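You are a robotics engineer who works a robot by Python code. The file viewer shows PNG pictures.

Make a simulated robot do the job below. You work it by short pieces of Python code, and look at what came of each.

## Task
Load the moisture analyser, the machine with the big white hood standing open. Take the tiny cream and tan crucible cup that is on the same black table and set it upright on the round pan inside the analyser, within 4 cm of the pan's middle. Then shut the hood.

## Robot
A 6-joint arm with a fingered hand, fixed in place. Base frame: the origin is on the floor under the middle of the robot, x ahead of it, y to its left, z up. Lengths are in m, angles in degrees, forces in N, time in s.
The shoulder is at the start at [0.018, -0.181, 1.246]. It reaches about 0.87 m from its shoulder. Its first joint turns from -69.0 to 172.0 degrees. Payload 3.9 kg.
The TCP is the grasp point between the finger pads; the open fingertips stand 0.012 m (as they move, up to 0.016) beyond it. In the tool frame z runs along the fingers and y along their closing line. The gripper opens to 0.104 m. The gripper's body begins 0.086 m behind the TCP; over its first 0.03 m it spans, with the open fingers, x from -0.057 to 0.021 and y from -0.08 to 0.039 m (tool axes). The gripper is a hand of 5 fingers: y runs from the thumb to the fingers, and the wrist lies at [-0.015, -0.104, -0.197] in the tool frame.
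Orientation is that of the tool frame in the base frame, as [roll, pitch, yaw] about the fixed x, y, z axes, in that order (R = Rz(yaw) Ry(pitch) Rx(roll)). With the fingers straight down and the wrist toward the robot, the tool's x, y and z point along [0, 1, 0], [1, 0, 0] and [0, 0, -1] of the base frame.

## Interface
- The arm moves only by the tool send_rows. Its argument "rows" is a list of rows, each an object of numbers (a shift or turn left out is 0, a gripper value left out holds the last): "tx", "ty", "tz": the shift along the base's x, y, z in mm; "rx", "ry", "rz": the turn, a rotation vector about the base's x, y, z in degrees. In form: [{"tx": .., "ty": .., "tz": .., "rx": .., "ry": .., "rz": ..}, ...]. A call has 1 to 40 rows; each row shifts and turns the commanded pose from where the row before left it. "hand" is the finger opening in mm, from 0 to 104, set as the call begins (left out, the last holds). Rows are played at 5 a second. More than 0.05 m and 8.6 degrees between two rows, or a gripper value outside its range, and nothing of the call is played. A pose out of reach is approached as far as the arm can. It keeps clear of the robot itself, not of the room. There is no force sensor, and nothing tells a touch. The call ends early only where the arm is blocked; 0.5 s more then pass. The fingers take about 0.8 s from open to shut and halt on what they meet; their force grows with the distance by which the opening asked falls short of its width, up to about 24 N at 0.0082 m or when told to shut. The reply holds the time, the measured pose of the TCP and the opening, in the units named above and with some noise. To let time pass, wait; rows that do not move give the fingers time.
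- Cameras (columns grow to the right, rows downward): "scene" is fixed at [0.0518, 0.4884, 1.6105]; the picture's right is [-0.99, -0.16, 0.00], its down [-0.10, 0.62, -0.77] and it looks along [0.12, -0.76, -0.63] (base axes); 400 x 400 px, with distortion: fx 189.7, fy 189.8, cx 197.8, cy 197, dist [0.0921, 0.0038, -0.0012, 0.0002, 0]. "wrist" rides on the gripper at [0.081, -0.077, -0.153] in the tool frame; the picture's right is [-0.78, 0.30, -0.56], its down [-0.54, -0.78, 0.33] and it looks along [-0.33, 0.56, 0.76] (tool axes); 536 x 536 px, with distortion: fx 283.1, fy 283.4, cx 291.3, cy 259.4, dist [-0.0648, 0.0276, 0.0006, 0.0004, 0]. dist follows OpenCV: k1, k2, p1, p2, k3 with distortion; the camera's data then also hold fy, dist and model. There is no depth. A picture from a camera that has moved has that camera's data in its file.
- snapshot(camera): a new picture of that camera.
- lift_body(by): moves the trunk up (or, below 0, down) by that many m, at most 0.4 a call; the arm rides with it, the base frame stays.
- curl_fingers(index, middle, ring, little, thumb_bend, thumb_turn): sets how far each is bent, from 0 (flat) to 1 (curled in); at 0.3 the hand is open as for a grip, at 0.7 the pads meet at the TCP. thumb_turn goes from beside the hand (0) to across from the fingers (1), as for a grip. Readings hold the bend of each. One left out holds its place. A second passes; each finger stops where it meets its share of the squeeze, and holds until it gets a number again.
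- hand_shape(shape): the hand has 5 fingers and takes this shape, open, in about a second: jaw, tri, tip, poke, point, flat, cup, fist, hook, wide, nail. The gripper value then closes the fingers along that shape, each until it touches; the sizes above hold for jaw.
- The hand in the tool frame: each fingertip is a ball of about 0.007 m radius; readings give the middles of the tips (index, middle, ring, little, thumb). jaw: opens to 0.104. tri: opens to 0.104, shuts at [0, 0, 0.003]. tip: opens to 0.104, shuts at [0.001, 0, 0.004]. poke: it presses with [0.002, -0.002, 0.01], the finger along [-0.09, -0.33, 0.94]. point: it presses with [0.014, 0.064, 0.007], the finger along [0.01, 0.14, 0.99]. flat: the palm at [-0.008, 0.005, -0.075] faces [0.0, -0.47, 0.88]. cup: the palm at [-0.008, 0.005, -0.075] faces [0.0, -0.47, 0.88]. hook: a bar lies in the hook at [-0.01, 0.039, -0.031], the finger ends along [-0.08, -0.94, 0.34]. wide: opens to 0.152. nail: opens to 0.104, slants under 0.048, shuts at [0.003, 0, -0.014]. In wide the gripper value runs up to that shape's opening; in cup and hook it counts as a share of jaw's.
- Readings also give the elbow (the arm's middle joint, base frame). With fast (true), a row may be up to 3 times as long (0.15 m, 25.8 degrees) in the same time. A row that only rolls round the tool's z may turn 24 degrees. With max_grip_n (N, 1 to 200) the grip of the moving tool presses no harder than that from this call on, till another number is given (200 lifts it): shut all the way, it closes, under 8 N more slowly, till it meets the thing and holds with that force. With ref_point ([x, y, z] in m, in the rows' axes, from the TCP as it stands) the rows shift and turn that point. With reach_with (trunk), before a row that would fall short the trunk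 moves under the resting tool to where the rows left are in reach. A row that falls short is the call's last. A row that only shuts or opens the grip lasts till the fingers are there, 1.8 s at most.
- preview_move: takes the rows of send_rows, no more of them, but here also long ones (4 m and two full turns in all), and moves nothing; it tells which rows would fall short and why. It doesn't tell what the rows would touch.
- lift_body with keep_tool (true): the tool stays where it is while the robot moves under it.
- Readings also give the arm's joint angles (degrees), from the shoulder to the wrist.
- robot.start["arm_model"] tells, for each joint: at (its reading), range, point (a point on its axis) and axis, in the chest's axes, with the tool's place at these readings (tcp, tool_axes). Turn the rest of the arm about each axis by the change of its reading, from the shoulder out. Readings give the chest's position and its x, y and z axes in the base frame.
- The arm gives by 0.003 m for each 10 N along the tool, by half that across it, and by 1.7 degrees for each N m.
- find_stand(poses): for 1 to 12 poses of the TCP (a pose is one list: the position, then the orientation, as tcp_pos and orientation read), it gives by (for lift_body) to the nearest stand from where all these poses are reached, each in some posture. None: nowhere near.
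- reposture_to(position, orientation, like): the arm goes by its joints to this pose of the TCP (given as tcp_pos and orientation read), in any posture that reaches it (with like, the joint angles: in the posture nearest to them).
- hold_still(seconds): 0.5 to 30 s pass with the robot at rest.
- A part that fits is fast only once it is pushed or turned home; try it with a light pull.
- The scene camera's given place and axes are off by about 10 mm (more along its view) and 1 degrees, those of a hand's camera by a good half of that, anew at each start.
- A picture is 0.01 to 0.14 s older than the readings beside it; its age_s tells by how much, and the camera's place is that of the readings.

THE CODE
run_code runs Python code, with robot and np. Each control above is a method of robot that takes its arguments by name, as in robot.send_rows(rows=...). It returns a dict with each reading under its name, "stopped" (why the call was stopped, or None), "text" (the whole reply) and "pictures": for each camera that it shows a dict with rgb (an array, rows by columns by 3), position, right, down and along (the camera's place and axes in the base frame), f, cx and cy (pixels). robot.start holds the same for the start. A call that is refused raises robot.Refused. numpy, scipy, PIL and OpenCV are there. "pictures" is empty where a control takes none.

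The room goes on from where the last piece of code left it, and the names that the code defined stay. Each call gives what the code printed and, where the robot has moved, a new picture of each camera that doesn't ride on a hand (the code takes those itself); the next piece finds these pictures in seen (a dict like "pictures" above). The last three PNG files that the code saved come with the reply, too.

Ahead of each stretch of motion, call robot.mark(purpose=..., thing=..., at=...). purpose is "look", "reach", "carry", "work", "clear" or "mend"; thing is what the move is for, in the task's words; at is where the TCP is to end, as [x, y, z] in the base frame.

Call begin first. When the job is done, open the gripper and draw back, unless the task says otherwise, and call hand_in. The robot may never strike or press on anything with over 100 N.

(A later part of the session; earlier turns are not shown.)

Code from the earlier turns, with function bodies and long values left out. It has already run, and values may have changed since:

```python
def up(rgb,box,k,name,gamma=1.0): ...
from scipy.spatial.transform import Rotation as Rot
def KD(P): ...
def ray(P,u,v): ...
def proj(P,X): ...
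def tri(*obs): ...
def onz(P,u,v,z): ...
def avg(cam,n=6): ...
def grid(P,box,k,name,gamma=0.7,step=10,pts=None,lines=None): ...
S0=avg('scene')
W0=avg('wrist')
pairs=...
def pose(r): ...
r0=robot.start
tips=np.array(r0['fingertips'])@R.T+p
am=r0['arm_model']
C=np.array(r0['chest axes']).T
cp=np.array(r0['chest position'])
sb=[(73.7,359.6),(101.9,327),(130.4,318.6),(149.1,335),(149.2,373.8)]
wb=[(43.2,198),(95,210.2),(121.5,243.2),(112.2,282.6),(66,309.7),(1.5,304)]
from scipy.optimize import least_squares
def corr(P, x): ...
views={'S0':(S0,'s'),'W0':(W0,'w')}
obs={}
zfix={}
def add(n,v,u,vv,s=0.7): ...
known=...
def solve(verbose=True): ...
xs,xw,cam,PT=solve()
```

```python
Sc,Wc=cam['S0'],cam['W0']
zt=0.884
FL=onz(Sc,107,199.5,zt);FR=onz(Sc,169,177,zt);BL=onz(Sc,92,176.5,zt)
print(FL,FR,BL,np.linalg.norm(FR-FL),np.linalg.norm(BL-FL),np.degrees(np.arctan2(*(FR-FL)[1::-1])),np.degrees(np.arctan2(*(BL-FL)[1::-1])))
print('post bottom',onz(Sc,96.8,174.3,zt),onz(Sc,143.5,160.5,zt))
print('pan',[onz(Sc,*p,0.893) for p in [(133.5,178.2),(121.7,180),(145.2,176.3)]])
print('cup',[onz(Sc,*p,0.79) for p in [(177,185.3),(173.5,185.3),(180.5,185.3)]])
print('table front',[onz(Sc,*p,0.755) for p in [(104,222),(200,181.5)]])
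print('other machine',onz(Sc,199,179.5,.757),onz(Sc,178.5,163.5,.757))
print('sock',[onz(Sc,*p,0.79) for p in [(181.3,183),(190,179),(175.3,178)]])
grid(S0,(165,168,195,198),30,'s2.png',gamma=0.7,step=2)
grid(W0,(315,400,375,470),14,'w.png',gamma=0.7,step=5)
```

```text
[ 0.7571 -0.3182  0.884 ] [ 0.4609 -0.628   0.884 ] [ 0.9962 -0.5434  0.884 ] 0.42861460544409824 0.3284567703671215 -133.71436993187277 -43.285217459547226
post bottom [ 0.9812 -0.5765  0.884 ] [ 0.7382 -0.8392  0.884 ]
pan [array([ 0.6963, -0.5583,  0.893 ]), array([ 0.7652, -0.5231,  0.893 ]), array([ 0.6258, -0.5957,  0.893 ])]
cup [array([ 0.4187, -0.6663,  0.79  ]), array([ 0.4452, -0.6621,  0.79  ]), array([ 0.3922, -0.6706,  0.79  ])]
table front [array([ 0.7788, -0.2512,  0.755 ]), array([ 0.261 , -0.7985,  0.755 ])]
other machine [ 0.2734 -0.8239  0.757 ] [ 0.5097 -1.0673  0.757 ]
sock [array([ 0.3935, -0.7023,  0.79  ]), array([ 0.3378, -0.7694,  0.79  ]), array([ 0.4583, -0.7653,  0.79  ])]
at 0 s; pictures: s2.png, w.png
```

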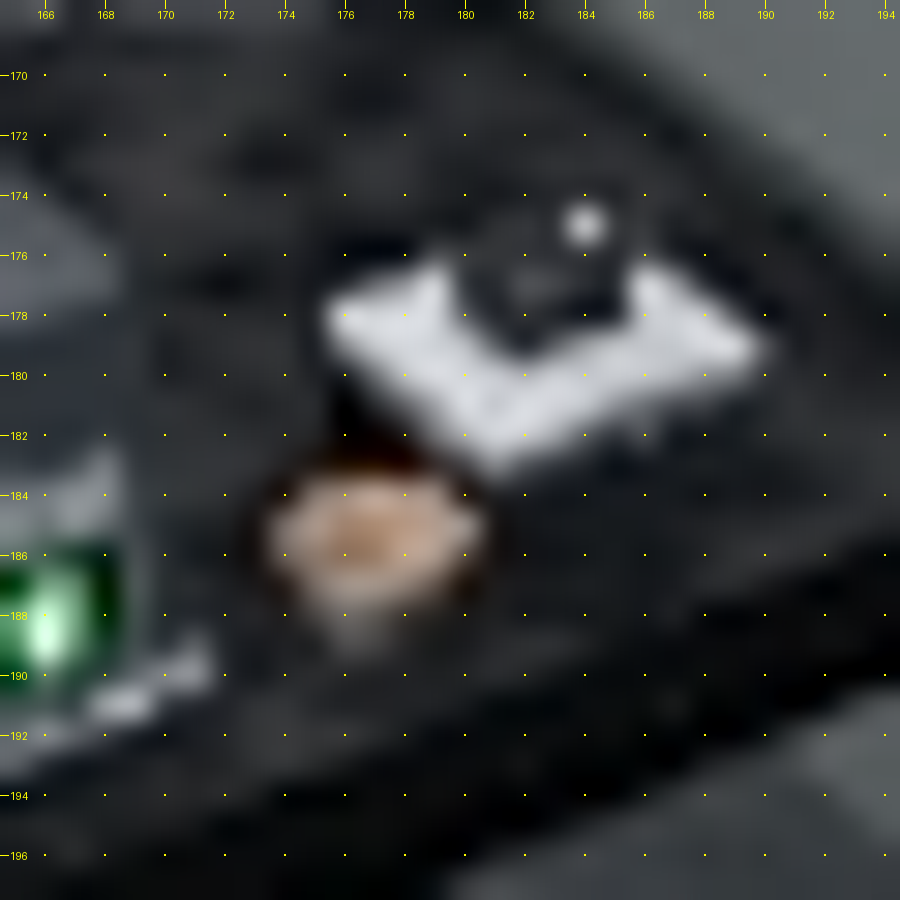

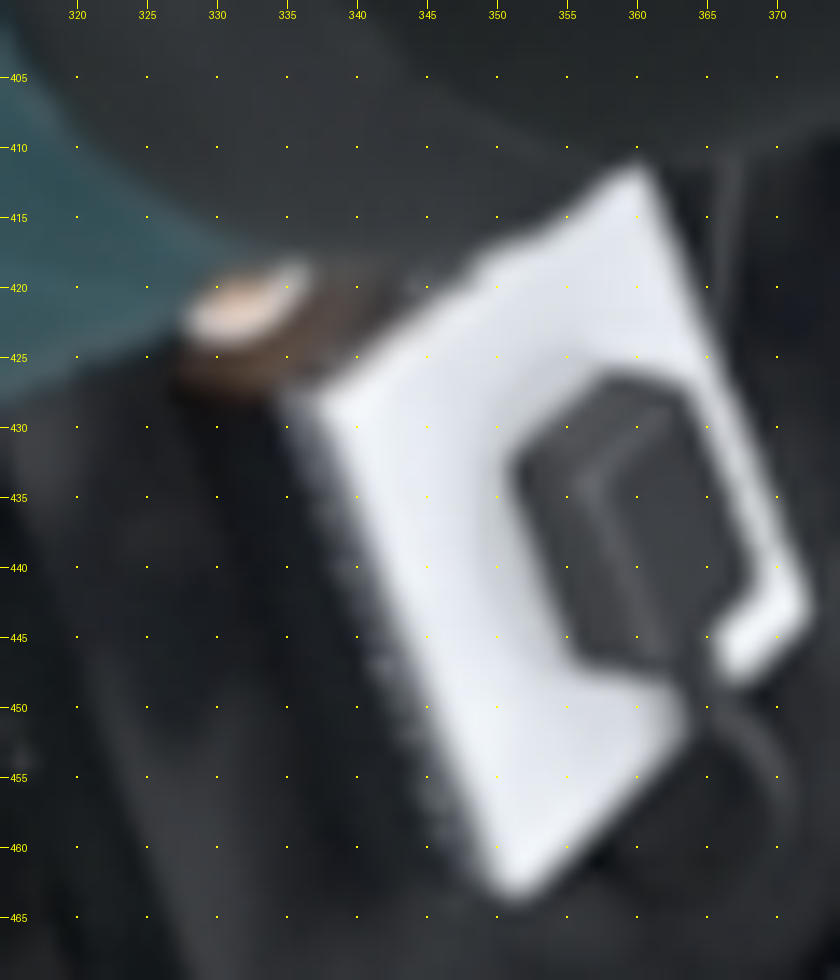

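```python
ang=np.radians(-43.5);A=np.array([np.cos(ang),np.sin(ang),0]);B=np.array([np.sin(ang),-np.cos(ang),0]);Z=np.array([0,0,1.])
O=np.array([0.7575,-0.3185,0])
def ab(X): X=np.array(X)-O;return np.array([X@A,X@B,X[2]]).round(4)
def xyz(a,b,z): return O+a*A+b*B+z*Z
def onpl(P,u,v,n,val):
    o,d=ray(P,u,v);t=(val-(o-O)@n)/(d@n);return ab(o+t*d)
def line_b(*obs):
    # line along B seen in several cameras -> (a,z)
    M=[];y=[]
    for P,u,v in obs:
        o,d=ray(P,u,v);n=np.cross(d,B);n/=np.linalg.norm(n);M.append([n@A,n[2]]);y.append(n@(o-O))
    s=np.linalg.lstsq(np.array(M),np.array(y),rcond=None)[0]
    return s.round(4),(np.array(M)@s-y).round(4)
print('rim front',line_b((Sc,80,121.5),(Sc,148,109.7),(Wc,490,96),(Wc,535,172)))
print('ring',ab(PT['ring']),'pan',ab(PT['pan']))
print('hinge',[onpl(Sc,*p,A,0.34) for p in [(89.5,155),(112,150),(135,143.7)]])
for b0 in (-0.01,0,0.01):
  print(b0)
  print(' scene left rim',[onpl(Sc,*p,B,b0) for p in [(69,129),(75,143),(81,157),(86.5,169)]])
  print(' wrist left rim',[onpl(Wc,*p,B,b0) for p in [(450,78),(420,110),(390,144),(362,177)]])
  print(' scene left top',[onpl(Sc,*p,B,b0) for p in [(57.7,110),(65,128),(75,149)]])
  print(' wrist left top',[onpl(Wc,*p,B,b0) for p in [(467,70.5),(525,62.5),(489,97),(450,133),(407,171)]])
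for b0 in (0.42,0.43,0.44):
  print(' scene right',b0,[onpl(Sc,*p,B,b0) for p in [(156,114),(156.3,125),(155.5,150),(151,156),(142,95.5),(143,113),(143,132)]])
```

```text
rim front (array([0.0676, 1.3177]), array([-0.0035,  0.0037, -0.0011,  0.0009]))
ring [0.2218 0.2079 1.2373] pan [0.113  0.215  0.8965]
hinge [array([0.34  , 0.0369, 1.0322]), array([0.34  , 0.1817, 1.0308]), array([0.34  , 0.3523, 1.0367])]
-0.01
 scene left rim [array([ 0.3354, -0.01  ,  1.2108]), array([ 0.3657, -0.01  ,  1.1163]), array([ 0.3931, -0.01  ,  1.0097]), array([ 0.3818, -0.01  ,  0.9224])]
 wrist left rim [array([ 0.0558, -0.01  ,  1.2894]), array([ 0.0762, -0.01  ,  1.2288]), array([ 0.1112, -0.01  ,  1.143 ]), array([ 0.1641, -0.01  ,  1.0242])]
 scene left top [array([ 0.5145, -0.01  ,  1.2747]), array([ 0.6276, -0.01  ,  1.1363]), array([ 0.612 , -0.01  ,  0.9876])]
 wrist left top [array([ 0.0737, -0.01  ,  1.3077]), array([ 0.194 , -0.01  ,  1.3559]), array([ 0.2291, -0.01  ,  1.2934]), array([ 0.2742, -0.01  ,  1.1997]), array([ 0.335 , -0.01  ,  1.0522])]
0
 scene left rim [array([ 0.4824, -0.    ,  1.1683]), array([0.5159, 0.    , 1.0638]), array([0.5462, 0.    , 0.946 ]), array([ 0.5336, -0.    ,  0.8496])]
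 wrist left rim [array([ 0.0341, -0.    ,  1.2936]), array([ 0.0536, -0.    ,  1.2357]), array([ 0.087 , -0.    ,  1.1538]), array([ 0.1375, -0.    ,  1.0405])]
 scene left top [array([ 0.6802, -0.    ,  1.2388]), array([ 0.8052, -0.    ,  1.086 ]), array([ 0.788 , -0.    ,  0.9217])]
 wrist left top [array([ 0.0513, -0.    ,  1.311 ]), array([ 0.1661, -0.    ,  1.3571]), array([ 0.1995, -0.    ,  1.2974]), array([ 0.2427, -0.    ,  1.208 ]), array([0.3006, 0.    , 1.0671])]
0.01
 scene left rim [array([0.6294, 0.01  , 1.1257]), array([0.666 , 0.01  , 1.0114]), array([0.6992, 0.01  , 0.8824]), array([0.6855, 0.01  , 0.7769])]
 wrist left rim [array([0.0125, 0.01  , 1.2977]), array([0.031 , 0.01  , 1.2426]), array([0.0628, 0.01  , 1.1646]), array([0.1109, 0.01  , 1.0567])]
 scene left top [array([0.8459, 0.01  , 1.2029]), array([0.9828, 0.01  , 1.0356]), array([0.9639, 0.01  , 0.8558])]
 wrist left top [array([0.0288, 0.01  , 1.3143]), array([0.1382, 0.01  , 1.3582]), array([0.17  , 0.01  , 1.3014]), array([0.2111, 0.01  , 1.2162]), array([0.2663, 0.01  , 1.0821])]
 scene right 0.42 [array([0.0466, 0.42  , 1.2978]), array([0.0651, 0.42  , 1.231 ]), array([0.1389, 0.42  , 1.0414]), array([0.2412, 0.42  , 0.9557]), array([0.2047, 0.42  , 1.3674]), array([0.2416, 0.42  , 1.2617]), array([0.3091, 0.42  , 1.119 ])]
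 scene right 0.43 [array([0.0678, 0.43  , 1.2917]), array([0.0866, 0.43  , 1.2236]), array([0.1618, 0.43  , 1.0305]), array([0.2661, 0.43  , 0.9431]), array([0.2289, 0.43  , 1.3626]), array([0.2665, 0.43  , 1.2549]), array([0.3353, 0.43  , 1.1095])]
 scene right 0.44 [array([0.089 , 0.44  , 1.2856]), array([0.1082, 0.44  , 1.2163]), array([0.1848, 0.44  , 1.0195]), array([0.291 , 0.44  , 0.9305]), array([0.2531, 0.44  , 1.3579]), array([0.2914, 0.44  , 1.2481]), array([0.3615, 0.44  , 1.1   ])]
at 0 s; pictures: none, as the robot has not moved
```

```python
def Rtool(yaw,tilt=0,roll=0):
    # y axis (thumb->fingers) heading 'yaw'; tilt>0: fingers point forward
    h=np.array([np.cos(np.radians(yaw)),np.sin(np.radians(yaw)),0])
    y=h;z=-Z;x=np.cross(y,z);R=np.stack([x,y,z],1)
    R=R@Rot.from_euler('x',-tilt,degrees=True).as_matrix()@Rot.from_euler('y',roll,degrees=True).as_matrix()
    return R
def eul(R): return Rot.from_matrix(R).as_euler('xyz',degrees=True).round(2).tolist()
print(Rtool(-43.5,20).round(2))
def fs(*ps):
    r=robot.find_stand(poses=[list(map(float,p))+eul(R) for p,R in ps]);return r['text']
cup=np.array([0.415,-0.663,0.78]);pan=np.array([0.692,-0.553,0.92])
for yaw in (-43.5,-30):
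  for t in (0,10,15,20):
    print(yaw,t,fs((cup,Rtool(yaw,t)),(pan,Rtool(yaw,t))))
# kinematics
q0=np.array(am['at']);JP=np.array(am['point']);JA=np.array(am['axis']);T0=np.array(am['tcp']);R0=np.array(am['tool_axes']).T
def fk(q,cp=cp,C=C):
    R=np.eye(3);t=np.zeros(3);pts=[]
    for i in range(7):
        pts.append(R@JP[i]+t)
        if i==2: continue
        Ri=Rot.from_rotvec(JA[i]/np.linalg.norm(JA[i])*np.radians(q[i]-q0[i])).as_matrix()
        t=R@(JP[i]-Ri@JP[i])+t;R=R@Ri
    return C@(R@T0+t)+cp,C@R@R0,np.array(pts)@C.T+cp
for e in (2,10,20,30,40):
    q=q0.copy();q[3]=e;P=fk(q)[2];print(e,np.linalg.norm(P[5]-P[1]))
```

```text
[[ 0.69  0.68  0.25]
 [ 0.73 -0.65 -0.24]
 [ 0.    0.34 -0.94]]
-43.5 0 by: None
-43.5 10 by: None
-43.5 15 by: None
-43.5 20 by: None
-30 0 by: None
-30 10 by: None
-30 15 by: None
-30 20 by: None
2 0.6368525045763971
10 0.6347699601322865
20 0.6278387673871426
30 0.6161502047412232
40 0.599794391896152
at 0 s; pictures: scene
```

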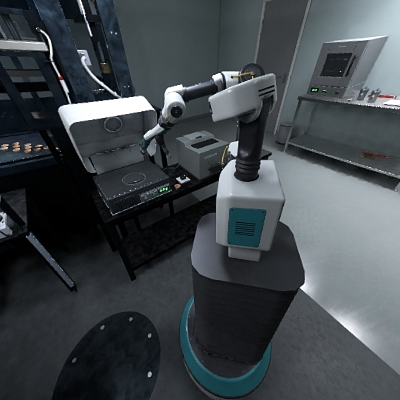

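```python
RG=np.array(am['range']);idx=[0,1,3,4,5,6]
def ik(p,R,qi=None,dz=0,cp_=None,C_=None):
    qi=q0.copy() if qi is None else np.array(qi,float)
    c=(cp if cp_ is None else cp_)+np.array([0,0,dz]);CC=C if C_ is None else C_
    def f(x):
        q=np.zeros(7);q[idx]=x;pp,RR,_=fk(q,c,CC)
        return np.r_[(pp-p),0.2*Rot.from_matrix(RR@R.T).as_rotvec()]
    s=least_squares(f,np.clip(qi[idx],RG[idx,0]+.01,RG[idx,1]-.01),bounds=(RG[idx,0],RG[idx,1]),x_scale=50)
    q=np.zeros(7);q[idx]=s.x
    return q,np.linalg.norm(s.fun)
for nm,pp in (('cup',cup),('pan',pan)):
  for t in (0,15,25,35):
    print(nm,t,fs((pp,Rtool(-43.5,t))))
    for dz in (0,-0.1,-0.2):
        q,e=ik(pp,Rtool(-43.5,t),dz=dz);print('   ',dz,q.round(0),round(e,4))
```

```text
cup 0 by: -0.1
    0 [  10.   58.    0.   48. -128.   39. -168.] 0.0
    -0.1 [   2.   72.    0.   62. -120.   47. -157.] 0.0
    -0.2 [ -10.   91.    0.   67. -101.   46. -151.] 0.0028
cup 15 by: 0.0
    0 [  -2.   60.    0.   61. -148.   25. -139.] 0.0
    -0.1 [ -17.   82.    0.   76. -141.   30. -118.] 0.0
    -0.2 [ -16.   95.    0.   76. -124.   38. -124.] 0.0282
cup 25 by: 0.0
    0 [  -5.   60.    0.   64. -164.   20. -122.] 0.0131
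    -0.1 [ -20.   82.    0.   82. -164.   32.  -94.] 0.0078
    -0.2 [ -23.   99.    0.   86. -153.   41.  -89.] 0.0365
cup 35 by: -0.1
    0 [  -3.   58.    0.   57. -164.    8. -126.] 0.0402
    -0.1 [ -16.   79.    0.   80. -164.   31. -100.] 0.0401
    -0.2 [ -26.  100.    0.   91. -164.   47.  -76.] 0.0419
pan 0 by: -0.3
    0 [ -66.  142.    0.   52.  -47.   15. -136.] 0.0871
    -0.1 [ -66.  144.    0.   41.  -30.   27. -153.] 0.044
    -0.2 [ -66.  146.    0.   25.  -22.   43. -163.] 0.0265
pan 15 by: -0.3
    0 [-66. 147.   0.  54. -90.  13. -92.] 0.0771
    -0.1 [ -66.  146.    0.   43.  -57.   18. -127.] 0.0234
    -0.2 [ -64.  147.    0.   32.  -37.   31. -150.] 0.0008
pan 25 by: -0.3
    0 [ -66.  147.    0.   54. -101.   12.  -81.] 0.0807
    -0.1 [ -66.  147.    0.   44.  -77.   14. -107.] 0.0229
    -0.2 [ -58.  147.    0.   43.  -64.   20. -124.] 0.0084
pan 35 by: -0.3
    0 [ -66.  147.    0.   54. -109.   12.  -74.] 0.0951
    -0.1 [-66. 147.   0.  45. -89.  11. -96.] 0.0439
    -0.2 [ -57.  147.    0.   47.  -86.   15. -104.] 0.0279
at 0 s; pictures: scene
```

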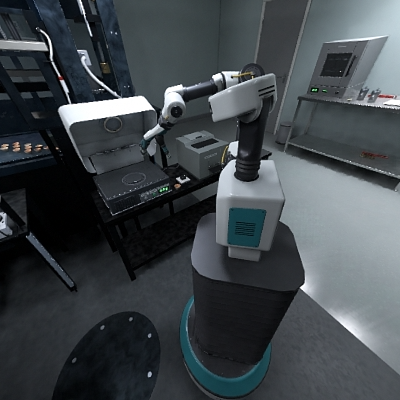

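```python
rng=np.random.default_rng(0)
def ikall(p,R,dz=0,n=14,**k):
    out=[];best=None
    for i in range(n):
        qi=RG[:,0]+(RG[:,1]-RG[:,0])*rng.random(7)
        q,e=ik(p,R,qi,dz,**k)
        if best is None or e<best[1]:best=(q,e)
        if e<1e-3 and not any(np.abs(q-o).max()<3 for o in out): out.append(q)
    return [o.round(0).astype(int).tolist() for o in out] or ('none',best[0].round(0).tolist(),round(best[1],3))
for nm,pp in (('cup',cup),('pan',pan)):
  for t in (0,15):
    for dz in (0,-0.1,-0.2,-0.3):
        print(nm,t,dz,ikall(pp,Rtool(-43.5,t),dz))
for x in (0.6,0.7,0.75,0.8,0.85,0.9,1.0):
    print(x,[fs((np.array([x,-0.3,z]),Rtool(0,0)))[4:] for z in (0.5,0.6,0.7,0.8,0.9,1.0,1.1)])
```

```text
cup 0 0 [[10, 58, 0, 48, -128, 39, -168], [8, 48, 0, 65, 29, -47, 34]]
cup 0 -0.1 [[-2, 64, 0, 82, 39, -54, 46], [2, 72, 0, 62, -120, 47, -157]]
cup 0 -0.2 ('none', [-9.0, 85.0, 0.0, 88.0, 56.0, -55.0, 54.0], np.float64(0.01))
cup 0 -0.3 ('none', [8.0, 92.0, 0.0, 67.0, -105.0, 63.0, -157.0], np.float64(0.006))
cup 15 0 [[-3, 47, 0, 69, 5, -31, 59]]
cup 15 -0.1 [[-19, 68, 0, 87, 13, -38, 77], [-17, 82, 0, 76, -141, 30, -118], [-52, 113, 0, 80, -162, 24, -53]]
cup 15 -0.2 ('none', [-16.0, 95.0, 0.0, 76.0, -124.0, 38.0, -124.0], np.float64(0.028))
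cup 15 -0.3 ('none', [5.0, 94.0, 0.0, 74.0, -116.0, 57.0, -143.0], np.float64(0.038))
pan 0 0 ('none', [72.0, 22.0, 0.0, 9.0, -12.0, -42.0, 31.0], np.float64(0.028))
pan 0 -0.1 ('none', [82.0, 23.0, 0.0, 9.0, -12.0, -52.0, 27.0], np.float64(0.018))
pan 0 -0.2 ('none', [92.0, 22.0, 0.0, 8.0, -15.0, -60.0, 24.0], np.float64(0.02))
pan 0 -0.3 ('none', [106.0, 31.0, 0.0, 7.0, 164.0, 65.0, -168.0], np.float64(0.032))
pan 15 0 [[69, 21, 0, 6, -28, -30, 46]]
pan 15 -0.1 [[65, 22, 0, 35, -15, -53, 32]]
pan 15 -0.2 [[75, 22, 0, 36, -15, -63, 26], [-64, 147, 0, 32, -37, 31, -150]]
pan 15 -0.3 [[92, 21, 0, 22, -20, -64, 23]]
0.6 ['-0.3', '-0.2', '-0.2', '-0.1', '0.0', '0.0', '0.0']
0.7 ['-0.3', '-0.3', '-0.3', '-0.3', '-0.2', '-0.2', '0.0']
0.75 ['-0.3', '-0.3', '-0.3', '-0.3', '-0.3', '-0.2', 'None']
0.8 ['None', '-0.3', '-0.3', '-0.3', 'None', 'None', 'None']
0.85 ['None', 'None', 'None', 'None', 'None', 'None', 'None']
0.9 ['None', 'None', 'None', 'None', 'None', 'None', 'None']
1.0 ['None', 'None', 'None', 'None', 'None', 'None', 'None']
at 0 s; pictures: scene
```

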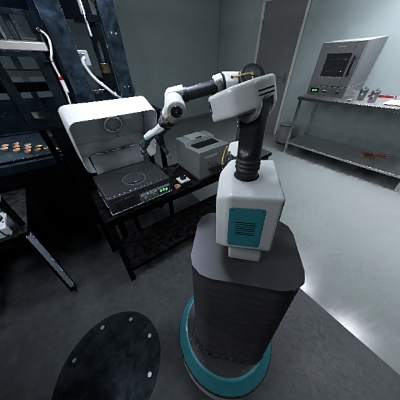

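```python
def mkrows(p0,R0_,wps,step=0.04,rot=7):
    rows=[]
    for w in wps:
        p1,R1=w[0],w[1];st=w[2] if len(w)>2 else step
        rv=Rot.from_matrix(R1@R0_.T).as_rotvec(degrees=True);d=np.array(p1)-p0
        n=int(max(1,np.ceil(np.linalg.norm(d)/st),np.ceil(np.linalg.norm(rv)/rot)))
        for i in range(n):
            rows.append(dict(zip(('tx','ty','tz','rx','ry','rz'),map(float,np.r_[d*1000/n,rv/n]))))
        p0,R0_=np.array(p1),R1
    return rows
p,R=pose(r0)
for t in (0,15):
    Rg=Rtool(-43.5,t)
    print(robot.preview_move(rows=mkrows(p,R,[(cup+[0,0,0.2],Rg),(cup,Rg)]))['text'])
    print(robot.preview_move(rows=mkrows(p,R,[(pan,Rg)]))['text'])
```

```text
would fall short: row 4, 5, 6, 7, 8, 9, 10, 11, 12, 13, 14, 15, 16, 17 (row 4: the arm can't take that pose from this posture; short by 0.037 m and 3.0 degrees; another posture of the arm reaches the last pose; with reach_with the robot looks for a place from which the rows are in reach)
fingertips at the last pose, as now bent (base frame): [[0.461, -0.698, 0.778], [0.45, -0.711, 0.777], [0.438, -0.724, 0.781], [0.427, -0.733, 0.8], [0.372, -0.622, 0.778]]
would fall short: row 12, 13, 14 (row 12: joint 1 at its end (1 is at the shoulder); short by 0.021 m and 2.0 degrees; the last pose is in reach with the trunk moved by -0.15 m; with reach_with the robot looks for a place from which the rows are in reach)
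fingertips at the last pose, as now bent (base frame): [[0.739, -0.589, 0.917], [0.728, -0.602, 0.916], [0.716, -0.614, 0.92], [0.704, -0.623, 0.939], [0.65, -0.512, 0.918]]
would fall short: row 3, 4, 5, 6, 7, 8, 9, 10, 11, 12, 13, 14, 15, 16, 17 (row 3: the arm can't take that pose from this posture; short by 0.011 m and 1.0 degrees; another posture of the arm reaches the last pose; with reach_with the robot looks for a place from which the rows are in reach)
fingertips at the last pose, as now bent (base frame): [[0.46, -0.697, 0.793], [0.449, -0.711, 0.792], [0.437, -0.722, 0.796], [0.422, -0.728, 0.814], [0.374, -0.624, 0.763]]
would fall short: row 12, 13, 14 (row 12: joint 1, 2 at its end (1 is at the shoulder); short by 0.004 m and 0.0 degrees; the last pose is in reach with the trunk moved by -0.1 m; with reach_with the robot looks for a place from which the rows are in reach)
fingertips at the last pose, as now bent (base frame): [[0.738, -0.588, 0.932], [0.727, -0.601, 0.931], [0.714, -0.613, 0.935], [0.699, -0.619, 0.953], [0.651, -0.514, 0.903]]
at 0 s; pictures: scene
```

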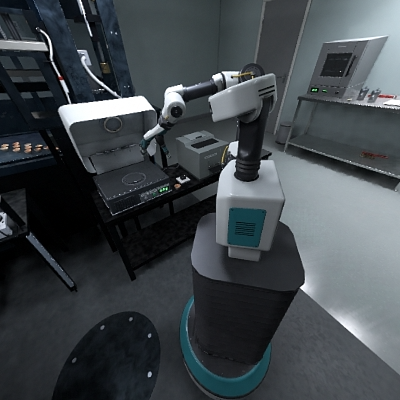

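```python
import re,time
def one(p0,R0_,p1,R1):
    rv=Rot.from_matrix(R1@R0_.T).as_rotvec(degrees=True);d=np.array(p1)-p0
    return [dict(zip(('tx','ty','tz','rx','ry','rz'),map(float,np.r_[d*1000,rv])))]
def need(pp,RR):
    t=robot.preview_move(rows=one(p,R,pp,RR))['text']
    m=re.search(r'trunk moved by (-?[\d.]+)',t)
    if m: return float(m.group(1))
    if 'another posture' in t or 'fall short:' not in t or 'fall short: none' in t: return 0.0
    return None
t0=time.time()
Rr=Rtool(0,0)
for z in (0.65,0.9):
    print(z,[(round(x,2),need(np.array([x,-0.3,z]),Rr)) for x in np.arange(0.54,0.88,0.02)])
print(time.time()-t0)
```

```text
0.65 [(np.float64(0.54), 0.0), (np.float64(0.56), 0.0), (np.float64(0.58), 0.0), (np.float64(0.6), 0.0), (np.float64(0.62), -0.1), (np.float64(0.64), -0.1), (np.float64(0.66), -0.15), (np.float64(0.68), -0.15), (np.float64(0.7), -0.2), (np.float64(0.72), -0.2), (np.float64(0.74), -0.25), (np.float64(0.76), -0.25), (np.float64(0.78), -0.3), (np.float64(0.8), -0.3), (np.float64(0.82), -0.35), (np.float64(0.84), -0.3), (np.float64(0.86), -0.35)]
0.9 [(np.float64(0.54), 0.0), (np.float64(0.56), 0.0), (np.float64(0.58), 0.0), (np.float64(0.6), 0.0), (np.float64(0.62), 0.0), (np.float64(0.64), 0.0), (np.float64(0.66), 0.0), (np.float64(0.68), 0.0), (np.float64(0.7), 0.0), (np.float64(0.72), 0.0), (np.float64(0.74), -0.15), (np.float64(0.76), -0.2), (np.float64(0.78), -0.15), (np.float64(0.8), -0.2), (np.float64(0.82), -0.3), (np.float64(0.84), None), (np.float64(0.86), None)]
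15.310584306716919
at 0 s; pictures: scene
```

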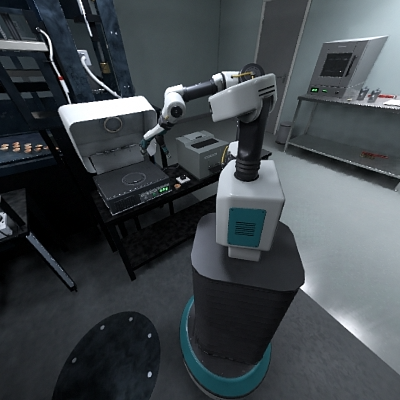

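```python
qA=np.array([8,48,0,65,29,-47,34.])
for yaw in (-43.5,-55):
  for h in (0,0.05,0.1,0.15,0.2,0.25):
    q,e=ik(cup+[0,0,h],Rtool(yaw),qA);print(yaw,h,q.round(0),round(e,4))
for tgt in (xyz(-0.06,0.42,1.0),xyz(-0.03,0.45,0.97)):
  q1,e=ik(tgt,Rtool(-50),qA);print(tgt,q1.round(0),e)
  for s in np.linspace(0,1,11):
    pp,RR,P=fk(q0+(q1-q0)*s);print(round(s,1),ab(pp),RR[:,2].round(2),'wrist',ab(P[5]),'elbow',P[3].round(2))
```

```text
-43.5 0 [  8.  48.   0.  65.  29. -47.  34.] 0.0
-43.5 0.05 [  3.  55.   0.  75.  33. -52.  40.] 0.0
-43.5 0.1 [ -2.  64.   0.  82.  39. -54.  46.] 0.0
-43.5 0.15 [-13.  79.   0.  88.  49. -50.  56.] 0.0
-43.5 0.2 [ -9.  85.   0.  88.  56. -55.  54.] 0.01
-43.5 0.25 [  0.  85.   0.  88.  59. -65.  48.] 0.0146
-55 0 [ 10.  46.   0.  64.  19. -52.  48.] 0.0
-55 0.05 [  6.  52.   0.  74.  24. -59.  52.] 0.0
-55 0.1 [  3.  60.   0.  81.  30. -63.  56.] 0.0
-55 0.15 [ -1.  69.   0.  87.  37. -65.  61.] 0.0
-55 0.2 [ -9.  83.   0.  91.  49. -62.  68.] 0.0025
-55 0.25 [  0.  84.   0.  91.  52. -71.  62.] 0.0073
[ 0.42486862 -0.58185596  1.        ] [ -5.  81.   0. 105.  45. -73.  72.] 0.0077612363047018535
0.0 [-0.3127  0.22    1.2358] [-0. -0. -1.] wrist [-0.3782  0.3027  1.4331] elbow [ 0.01 -0.41  1.48]
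0.1 [-0.3242  0.1522  1.273 ] [ 0.14  0.54 -0.83] wrist [-0.3592  0.3061  1.4314] elbow [ 0.02 -0.44  1.46]
0.2 [-0.306   0.1112  1.3337] [ 0.34  0.86 -0.38] wrist [-0.3369  0.312   1.4273] elbow [ 0.03 -0.46  1.44]
0.3 [-0.2548  0.1057  1.3929] [0.56 0.81 0.14] wrist [-0.312   0.3203  1.4195] elbow [ 0.03 -0.47  1.41]
0.4 [-0.18    0.1342  1.4257] [0.74 0.43 0.51] wrist [-0.2851  0.3308  1.4066] elbow [ 0.04 -0.49  1.38]
0.5 [-0.0998  0.1872  1.4171] [ 0.82 -0.12  0.56] wrist [-0.2574  0.3431  1.3878] elbow [ 0.05 -0.5   1.35]
0.6 [-0.0338  0.2502  1.3658] [ 0.75 -0.6   0.29] wrist [-0.2304  0.3569  1.3625] elbow [ 0.05 -0.51  1.32]
0.7 [0.0043 0.3102 1.2829] [ 0.55 -0.81 -0.18] wrist [-0.2055  0.3715  1.3305] elbow [ 0.05 -0.51  1.29]
0.8 [0.0103 0.3586 1.1851] [ 0.3  -0.72 -0.63] wrist [-0.1843  0.3864  1.2918] elbow [ 0.05 -0.51  1.26]
0.9 [-0.0121  0.3932  1.0873] [ 0.09 -0.39 -0.92] wrist [-0.1683  0.4009  1.2473] elbow [ 0.05 -0.51  1.22]
1.0 [-0.0562  0.4161  0.9991] [-0.02 -0.   -1.  ] wrist [-0.1587  0.4142  1.1979] elbow [ 0.04 -0.51  1.19]
[ 0.42597921 -0.62426783  0.97      ] [-11.  83.   0.  97.  46. -61.  69.] 0.0015128374891467012
0.0 [-0.3127  0.22    1.2358] [-0. -0. -1.] wrist [-0.3782  0.3027  1.4331] elbow [ 0.01 -0.41  1.48]
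0.1 [-0.3198  0.1549  1.2702] [ 0.13  0.53 -0.84] wrist [-0.3549  0.3055  1.4319] elbow [ 0.02 -0.44  1.46]
0.2 [-0.2969  0.1146  1.3258] [ 0.33  0.85 -0.41] wrist [-0.3282  0.3114  1.4275] elbow [ 0.03 -0.45  1.44]
0.3 [-0.2416  0.1078  1.3791] [0.57 0.82 0.09] wrist [-0.2986  0.3205  1.4185] elbow [ 0.04 -0.47  1.41]
0.4 [-0.1635  0.1346  1.4072] [0.77 0.45 0.45] wrist [-0.2673  0.3327  1.4036] elbow [ 0.05 -0.48  1.38]
0.5 [-0.0808  0.187   1.3956] [ 0.86 -0.09  0.51] wrist [-0.2357  0.3478  1.3818] elbow [ 0.05 -0.5   1.35]
0.6 [-0.0128  0.2523  1.3432] [ 0.79 -0.57  0.25] wrist [-0.2054  0.3656  1.3527] elbow [ 0.05 -0.5   1.32]
0.7 [0.0272 0.3175 1.26  ] [ 0.58 -0.79 -0.19] wrist [-0.1784  0.3855  1.3161] elbow [ 0.05 -0.51  1.29]
0.8 [0.035  0.3737 1.1614] [ 0.31 -0.71 -0.63] wrist [-0.1564  0.4069  1.2723] elbow [ 0.05 -0.51  1.26]
0.9 [0.014  0.4172 1.0616] [ 0.1  -0.39 -0.92] wrist [-0.1411  0.4292  1.2223] elbow [ 0.05 -0.51  1.23]
1.0 [-0.0291  0.4493  0.9697] [-0. -0. -1.] wrist [-0.134   0.4516  1.1673] elbow [ 0.04 -0.51  1.2 ]
at 0 s; pictures: none, as the robot has not moved
```

```python
HP=np.array([[0.006,0.066,0.008],[-0.05,0.065,-0.015],[0,-0.068,0.008],[0.024,0.074,-0.04],[-0.058,0.074,-0.04],[0.081,-0.077,-0.153],[0.11,-0.077,-0.153]])
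def segd(X,a,b):
    t=np.clip((X-a)@(b-a)/((b-a)@(b-a)),0,1);return np.linalg.norm(X-a-t*(b-a))
def sweep(qa,qb):
    pa=fk(qa)[0];pb=fk(qb)[0];dev=0;cl=9;zmin=9
    for s in np.linspace(0,1,25):
        pp,RR,P=fk(qa+(qb-qa)*s);dev=max(dev,segd(pp,pa,pb));zmin=min(zmin,pp[2])
        for h in HP@RR.T+pp:
            x=ab(h);cl=min(cl,segd(x[[0,2]],np.array([0.07,1.32]),np.array([0.21,0.98])))
    return round(dev,3),round(cl,3),round(zmin,3)
out=[]
for a in (-0.06,-0.1,-0.14):
  for b in (0.42,0.48):
    for z in (0.86,0.9,0.94):
      for t in (0,15,25):
        for yaw in (-35,-50):
          q1,e=ik(xyz(a,b,z),Rtool(yaw,t),qA)
          if e<1e-3: out.append((sweep(q0,q1),a,b,z,t,yaw,q1.round(0).astype(int).tolist()))
for o in sorted(out)[:30]:print(o)
```

```text
((np.float64(0.173), np.float64(0.201), np.float64(0.9)), -0.14, 0.42, 0.9, 25, -50, [-42, 74, 0, 117, -15, -68, 115])
((np.float64(0.181), np.float64(0.177), np.float64(0.859)), -0.1, 0.42, 0.86, 15, -35, [-41, 78, 0, 102, -7, -39, 108])
((np.float64(0.182), np.float64(0.172), np.float64(0.86)), -0.1, 0.42, 0.86, 25, -35, [-35, 66, 0, 100, -25, -39, 109])
((np.float64(0.193), np.float64(0.172), np.float64(0.86)), -0.14, 0.42, 0.86, 25, -50, [-28, 50, 0, 109, -23, -61, 94])
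((np.float64(0.198), np.float64(0.166), np.float64(0.86)), -0.14, 0.42, 0.86, 15, -50, [-29, 60, 0, 112, -5, -63, 93])
((np.float64(0.199), np.float64(0.154), np.float64(0.9)), -0.1, 0.42, 0.9, 25, -50, [-27, 61, 0, 109, -13, -62, 97])
((np.float64(0.208), np.float64(0.122), np.float64(0.94)), -0.06, 0.42, 0.94, 25, -50, [-25, 71, 0, 107, -4, -61, 99])
((np.float64(0.209), np.float64(0.125), np.float64(0.86)), -0.06, 0.42, 0.86, 25, -35, [-23, 58, 0, 93, -17, -34, 90])
((np.float64(0.216), np.float64(0.138), np.float64(0.86)), -0.1, 0.42, 0.86, 25, -50, [-21, 49, 0, 102, -20, -57, 89])
((np.float64(0.218), np.float64(0.123), np.float64(0.86)), -0.06, 0.48, 0.86, 25, -50, [-29, 63, 0, 94, -16, -47, 104])
((np.float64(0.223), np.float64(0.118), np.float64(0.86)), -0.06, 0.48, 0.86, 15, -50, [-30, 71, 0, 96, 3, -46, 98])
((np.float64(0.225), np.float64(0.121), np.float64(0.86)), -0.1, 0.42, 0.86, 0, -35, [-27, 76, 0, 103, 30, -46, 72])
((np.float64(0.229), np.float64(0.126), np.float64(0.86)), -0.1, 0.42, 0.86, 15, -50, [-19, 55, 0, 105, -2, -61, 83])
((np.float64(0.23), np.float64(0.105), np.float64(0.86)), -0.06, 0.42, 0.86, 15, -35, [-20, 61, 0, 96, 7, -40, 73])
((np.float64(0.23), np.float64(0.109), np.float64(0.9)), -0.06, 0.42, 0.9, 25, -50, [-16, 55, 0, 101, -11, -58, 85])
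((np.float64(0.244), np.float64(0.102), np.float64(0.86)), -0.06, 0.42, 0.86, 25, -50, [-12, 47, 0, 95, -17, -53, 82])
((np.float64(0.249), np.float64(0.088), np.float64(0.9)), -0.06, 0.42, 0.9, 15, -50, [-13, 60, 0, 102, 6, -62, 78])
((np.float64(0.265), np.float64(0.081), np.float64(0.86)), -0.06, 0.42, 0.86, 15, -50, [-9, 51, 0, 96, 0, -58, 73])
((np.float64(0.266), np.float64(0.088), np.float64(0.86)), -0.1, 0.42, 0.86, 0, -50, [-13, 61, 0, 103, 23, -67, 72])
((np.float64(0.269), np.float64(0.07), np.float64(0.86)), -0.06, 0.48, 0.86, 0, -50, [-21, 72, 0, 94, 32, -52, 74])
((np.float64(0.271), np.float64(0.07), np.float64(0.9)), -0.06, 0.42, 0.9, 0, -35, [-13, 72, 0, 99, 39, -53, 57])
((np.float64(0.287), np.float64(0.046), np.float64(0.94)), -0.06, 0.42, 0.94, 0, -50, [-7, 71, 0, 102, 36, -70, 70])
((np.float64(0.298), np.float64(0.052), np.float64(0.86)), -0.06, 0.42, 0.86, 0, -35, [-7, 60, 0, 94, 33, -56, 48])
((np.float64(0.305), np.float64(0.038), np.float64(0.9)), -0.06, 0.42, 0.9, 0, -50, [-3, 61, 0, 98, 28, -70, 63])
((np.float64(0.318), np.float64(0.034), np.float64(0.86)), -0.06, 0.42, 0.86, 0, -50, [-1, 53, 0, 93, 22, -68, 59])
at 0 s; pictures: none, as the robot has not moved
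```

```python
p,R=pose(r0)
Mw=R.T@np.stack([W0['right'],W0['down'],W0['along']],1);tw=R.T@(W0['position']-p)
def wcam(pp,RR):
    P=dict(W0);P['position']=pp+RR@tw;P['right'],P['down'],P['along']=(RR@Mw).T
    return corr(P,xw)
for a,b,z,t,yaw in [(-0.11,0.43,0.89,25,-48),(-0.11,0.45,0.89,25,-50),(-0.10,0.44,0.89,25,-52),(-0.10,0.45,0.88,25,-55),(-0.11,0.44,0.88,20,-50),(-0.10,0.44,0.90,28,-50),(-0.08,0.44,0.92,28,-52)]:
    pp=xyz(a,b,z);RR=Rtool(yaw,t);q1,e=ik(pp,RR,qA)
    print(a,b,z,t,yaw,q1.round(0),round(e,4),sweep(q0,q1),proj(wcam(pp,RR),[cup,pan-[0,0,.025],xyz(0.2,0.45,1.0)]).round(0).tolist())
```

```text
-0.11 0.43 0.89 25 -48 [-38.  71.   0. 109. -15. -60. 112.] 0.0 (np.float64(0.184), np.float64(0.178), np.float64(0.89)) [[273.0, 324.0], [126.0, 51.0], [353.0, 107.0]]
-0.11 0.45 0.89 25 -50 [-43.  76.   0. 109. -15. -62. 120.] 0.0064 (np.float64(0.185), np.float64(0.181), np.float64(0.887)) [[256.0, 314.0], [92.0, 28.0], [336.0, 91.0]]
-0.1 0.44 0.89 25 -52 [-31.  65.   0. 108. -14. -62. 104.] 0.0 (np.float64(0.198), np.float64(0.157), np.float64(0.89)) [[261.0, 323.0], [85.0, 30.0], [337.0, 92.0]]
-0.1 0.45 0.88 25 -55 [-28.  60.   0. 106. -15. -63. 101.] 0.0 (np.float64(0.207), np.float64(0.148), np.float64(0.88)) [[255.0, 312.0], [49.0, -7.0], [328.0, 70.0]]
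-0.11 0.44 0.88 20 -50 [-40.  76.   0. 109.  -8. -59. 114.] 0.0018 (np.float64(0.188), np.float64(0.176), np.float64(0.879)) [[274.0, 303.0], [111.0, 6.0], [363.0, 72.0]]
-0.1 0.44 0.9 28 -50 [-42.  76.   0. 108. -17. -62. 120.] 0.0003 (np.float64(0.184), np.float64(0.178), np.float64(0.9)) [[255.0, 336.0], [92.0, 58.0], [330.0, 113.0]]
-0.08 0.44 0.92 28 -52 [-37.  77.   0. 108. -12. -63. 115.] 0.0014 (np.float64(0.192), np.float64(0.156), np.float64(0.919)) [[243.0, 358.0], [60.0, 73.0], [317.0, 124.0]]
at 0 s; pictures: none, as the robot has not moved
```

```python
pp=xyz(-0.105,0.43,0.89);RR=Rtool(-50,25);q1,e=ik(pp,RR,qA);print(q1.round(1),e,sweep(q0,q1))
robot.mark(purpose='reach',thing='crucible cup',at=[0.415,-0.663,0.78])
try:
    r=robot.reposture_to(position=pp.tolist(),orientation=eul(RR),like=q1.round(1).tolist());print(r['text'])
    W1=avg('wrist');S1=avg('scene')
    grid(W1,(0,0,536,536),2,'w.png',gamma=0.8,step=20)
except robot.Refused as ex: print('refused',ex)
```

```text
[-30.7  63.5   0.  108.6 -14.7 -60.8 102. ] 1.9105883354749749e-13 (np.float64(0.195), np.float64(0.161), np.float64(0.89))
time_s: 7.1
tcp_pos: [0.3854, -0.5573, 0.8885]
orientation: [155.1, -0.1, 39.9]
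opening: 0.1037
shape: jaw
bend: [0.3, 0.3, 0.3, 0.3, 0.3, 0.97]
fingertips: [[0.0063, 0.0577, 0.0034], [-0.0106, 0.0597, 0.0034], [-0.028, 0.0589, 0.0008], [-0.0422, 0.0571, -0.0189], [-0.0005, -0.059, 0.0021]]
joint angles: [-29.8, 62.4, 0.0, 108.5, -14.6, -60.9, 100.8]
elbow: [-0.0355, -0.4746, 1.1002]
trunk travel left (down, up): [-0.35, 0.107]
chest position: [-0.0212, -0.0039, 1.2489]
chest axes: [[0.9995, 0.0001, -0.0315], [0.0, 1.0, 0.0019], [0.0315, -0.0019, 0.9995]]
at 7 s; pictures: scene, w.png
```

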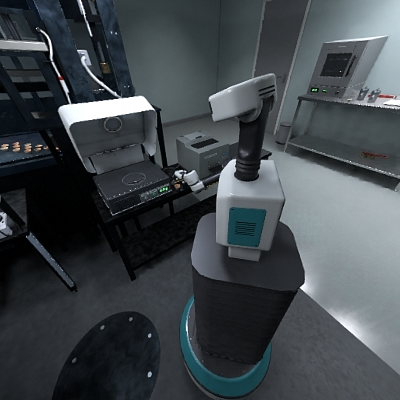

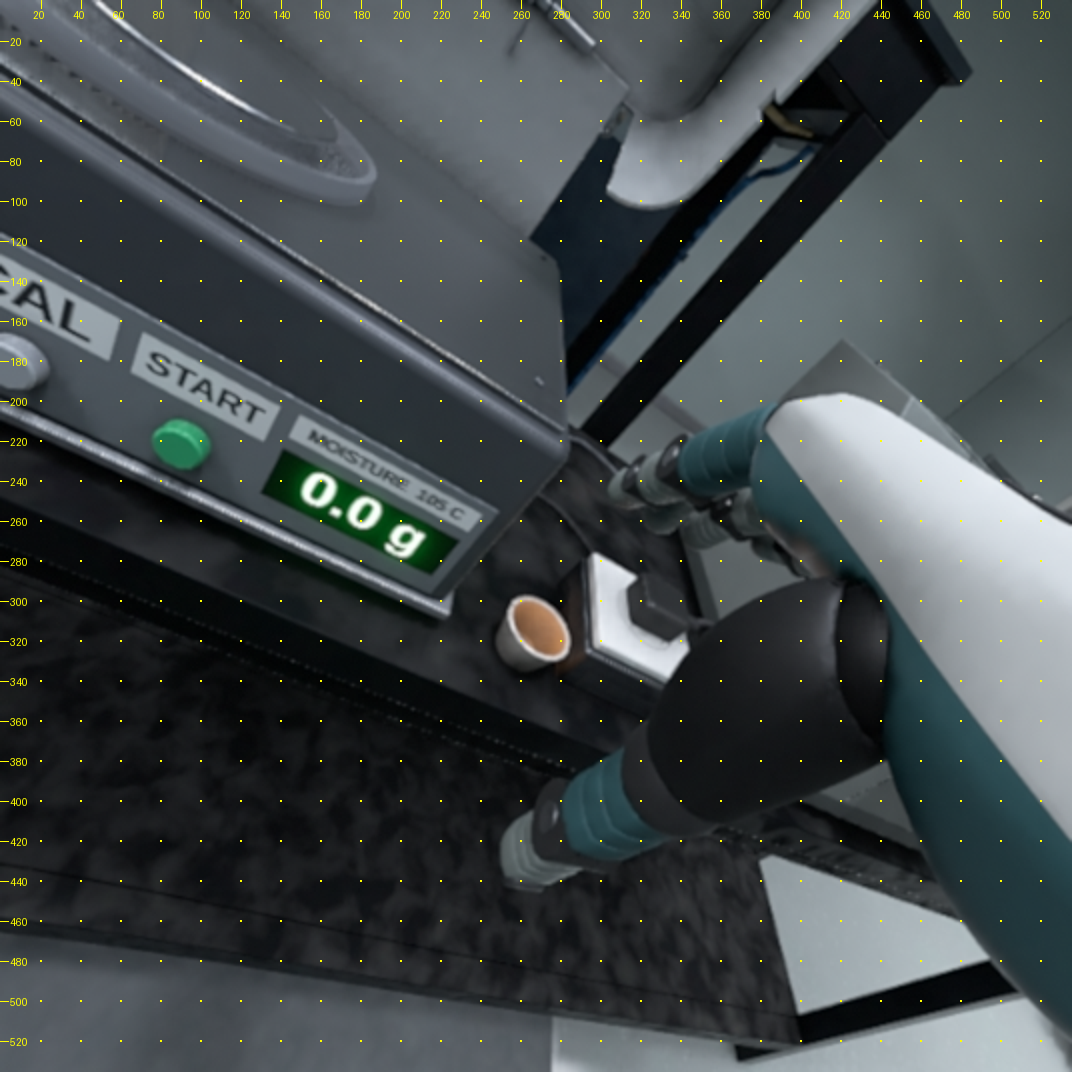

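```python
r1=r
grid(W1,(205,255,355,365),7,'w.png',gamma=0.7,step=10)
grid(W1,(0,0,340,250),3.2,'w2.png',gamma=0.7,step=10)
grid(S1,(50,85,210,225),7,'s.png')
```

```text
at 7 s; pictures: w.png, w2.png, s.png
```

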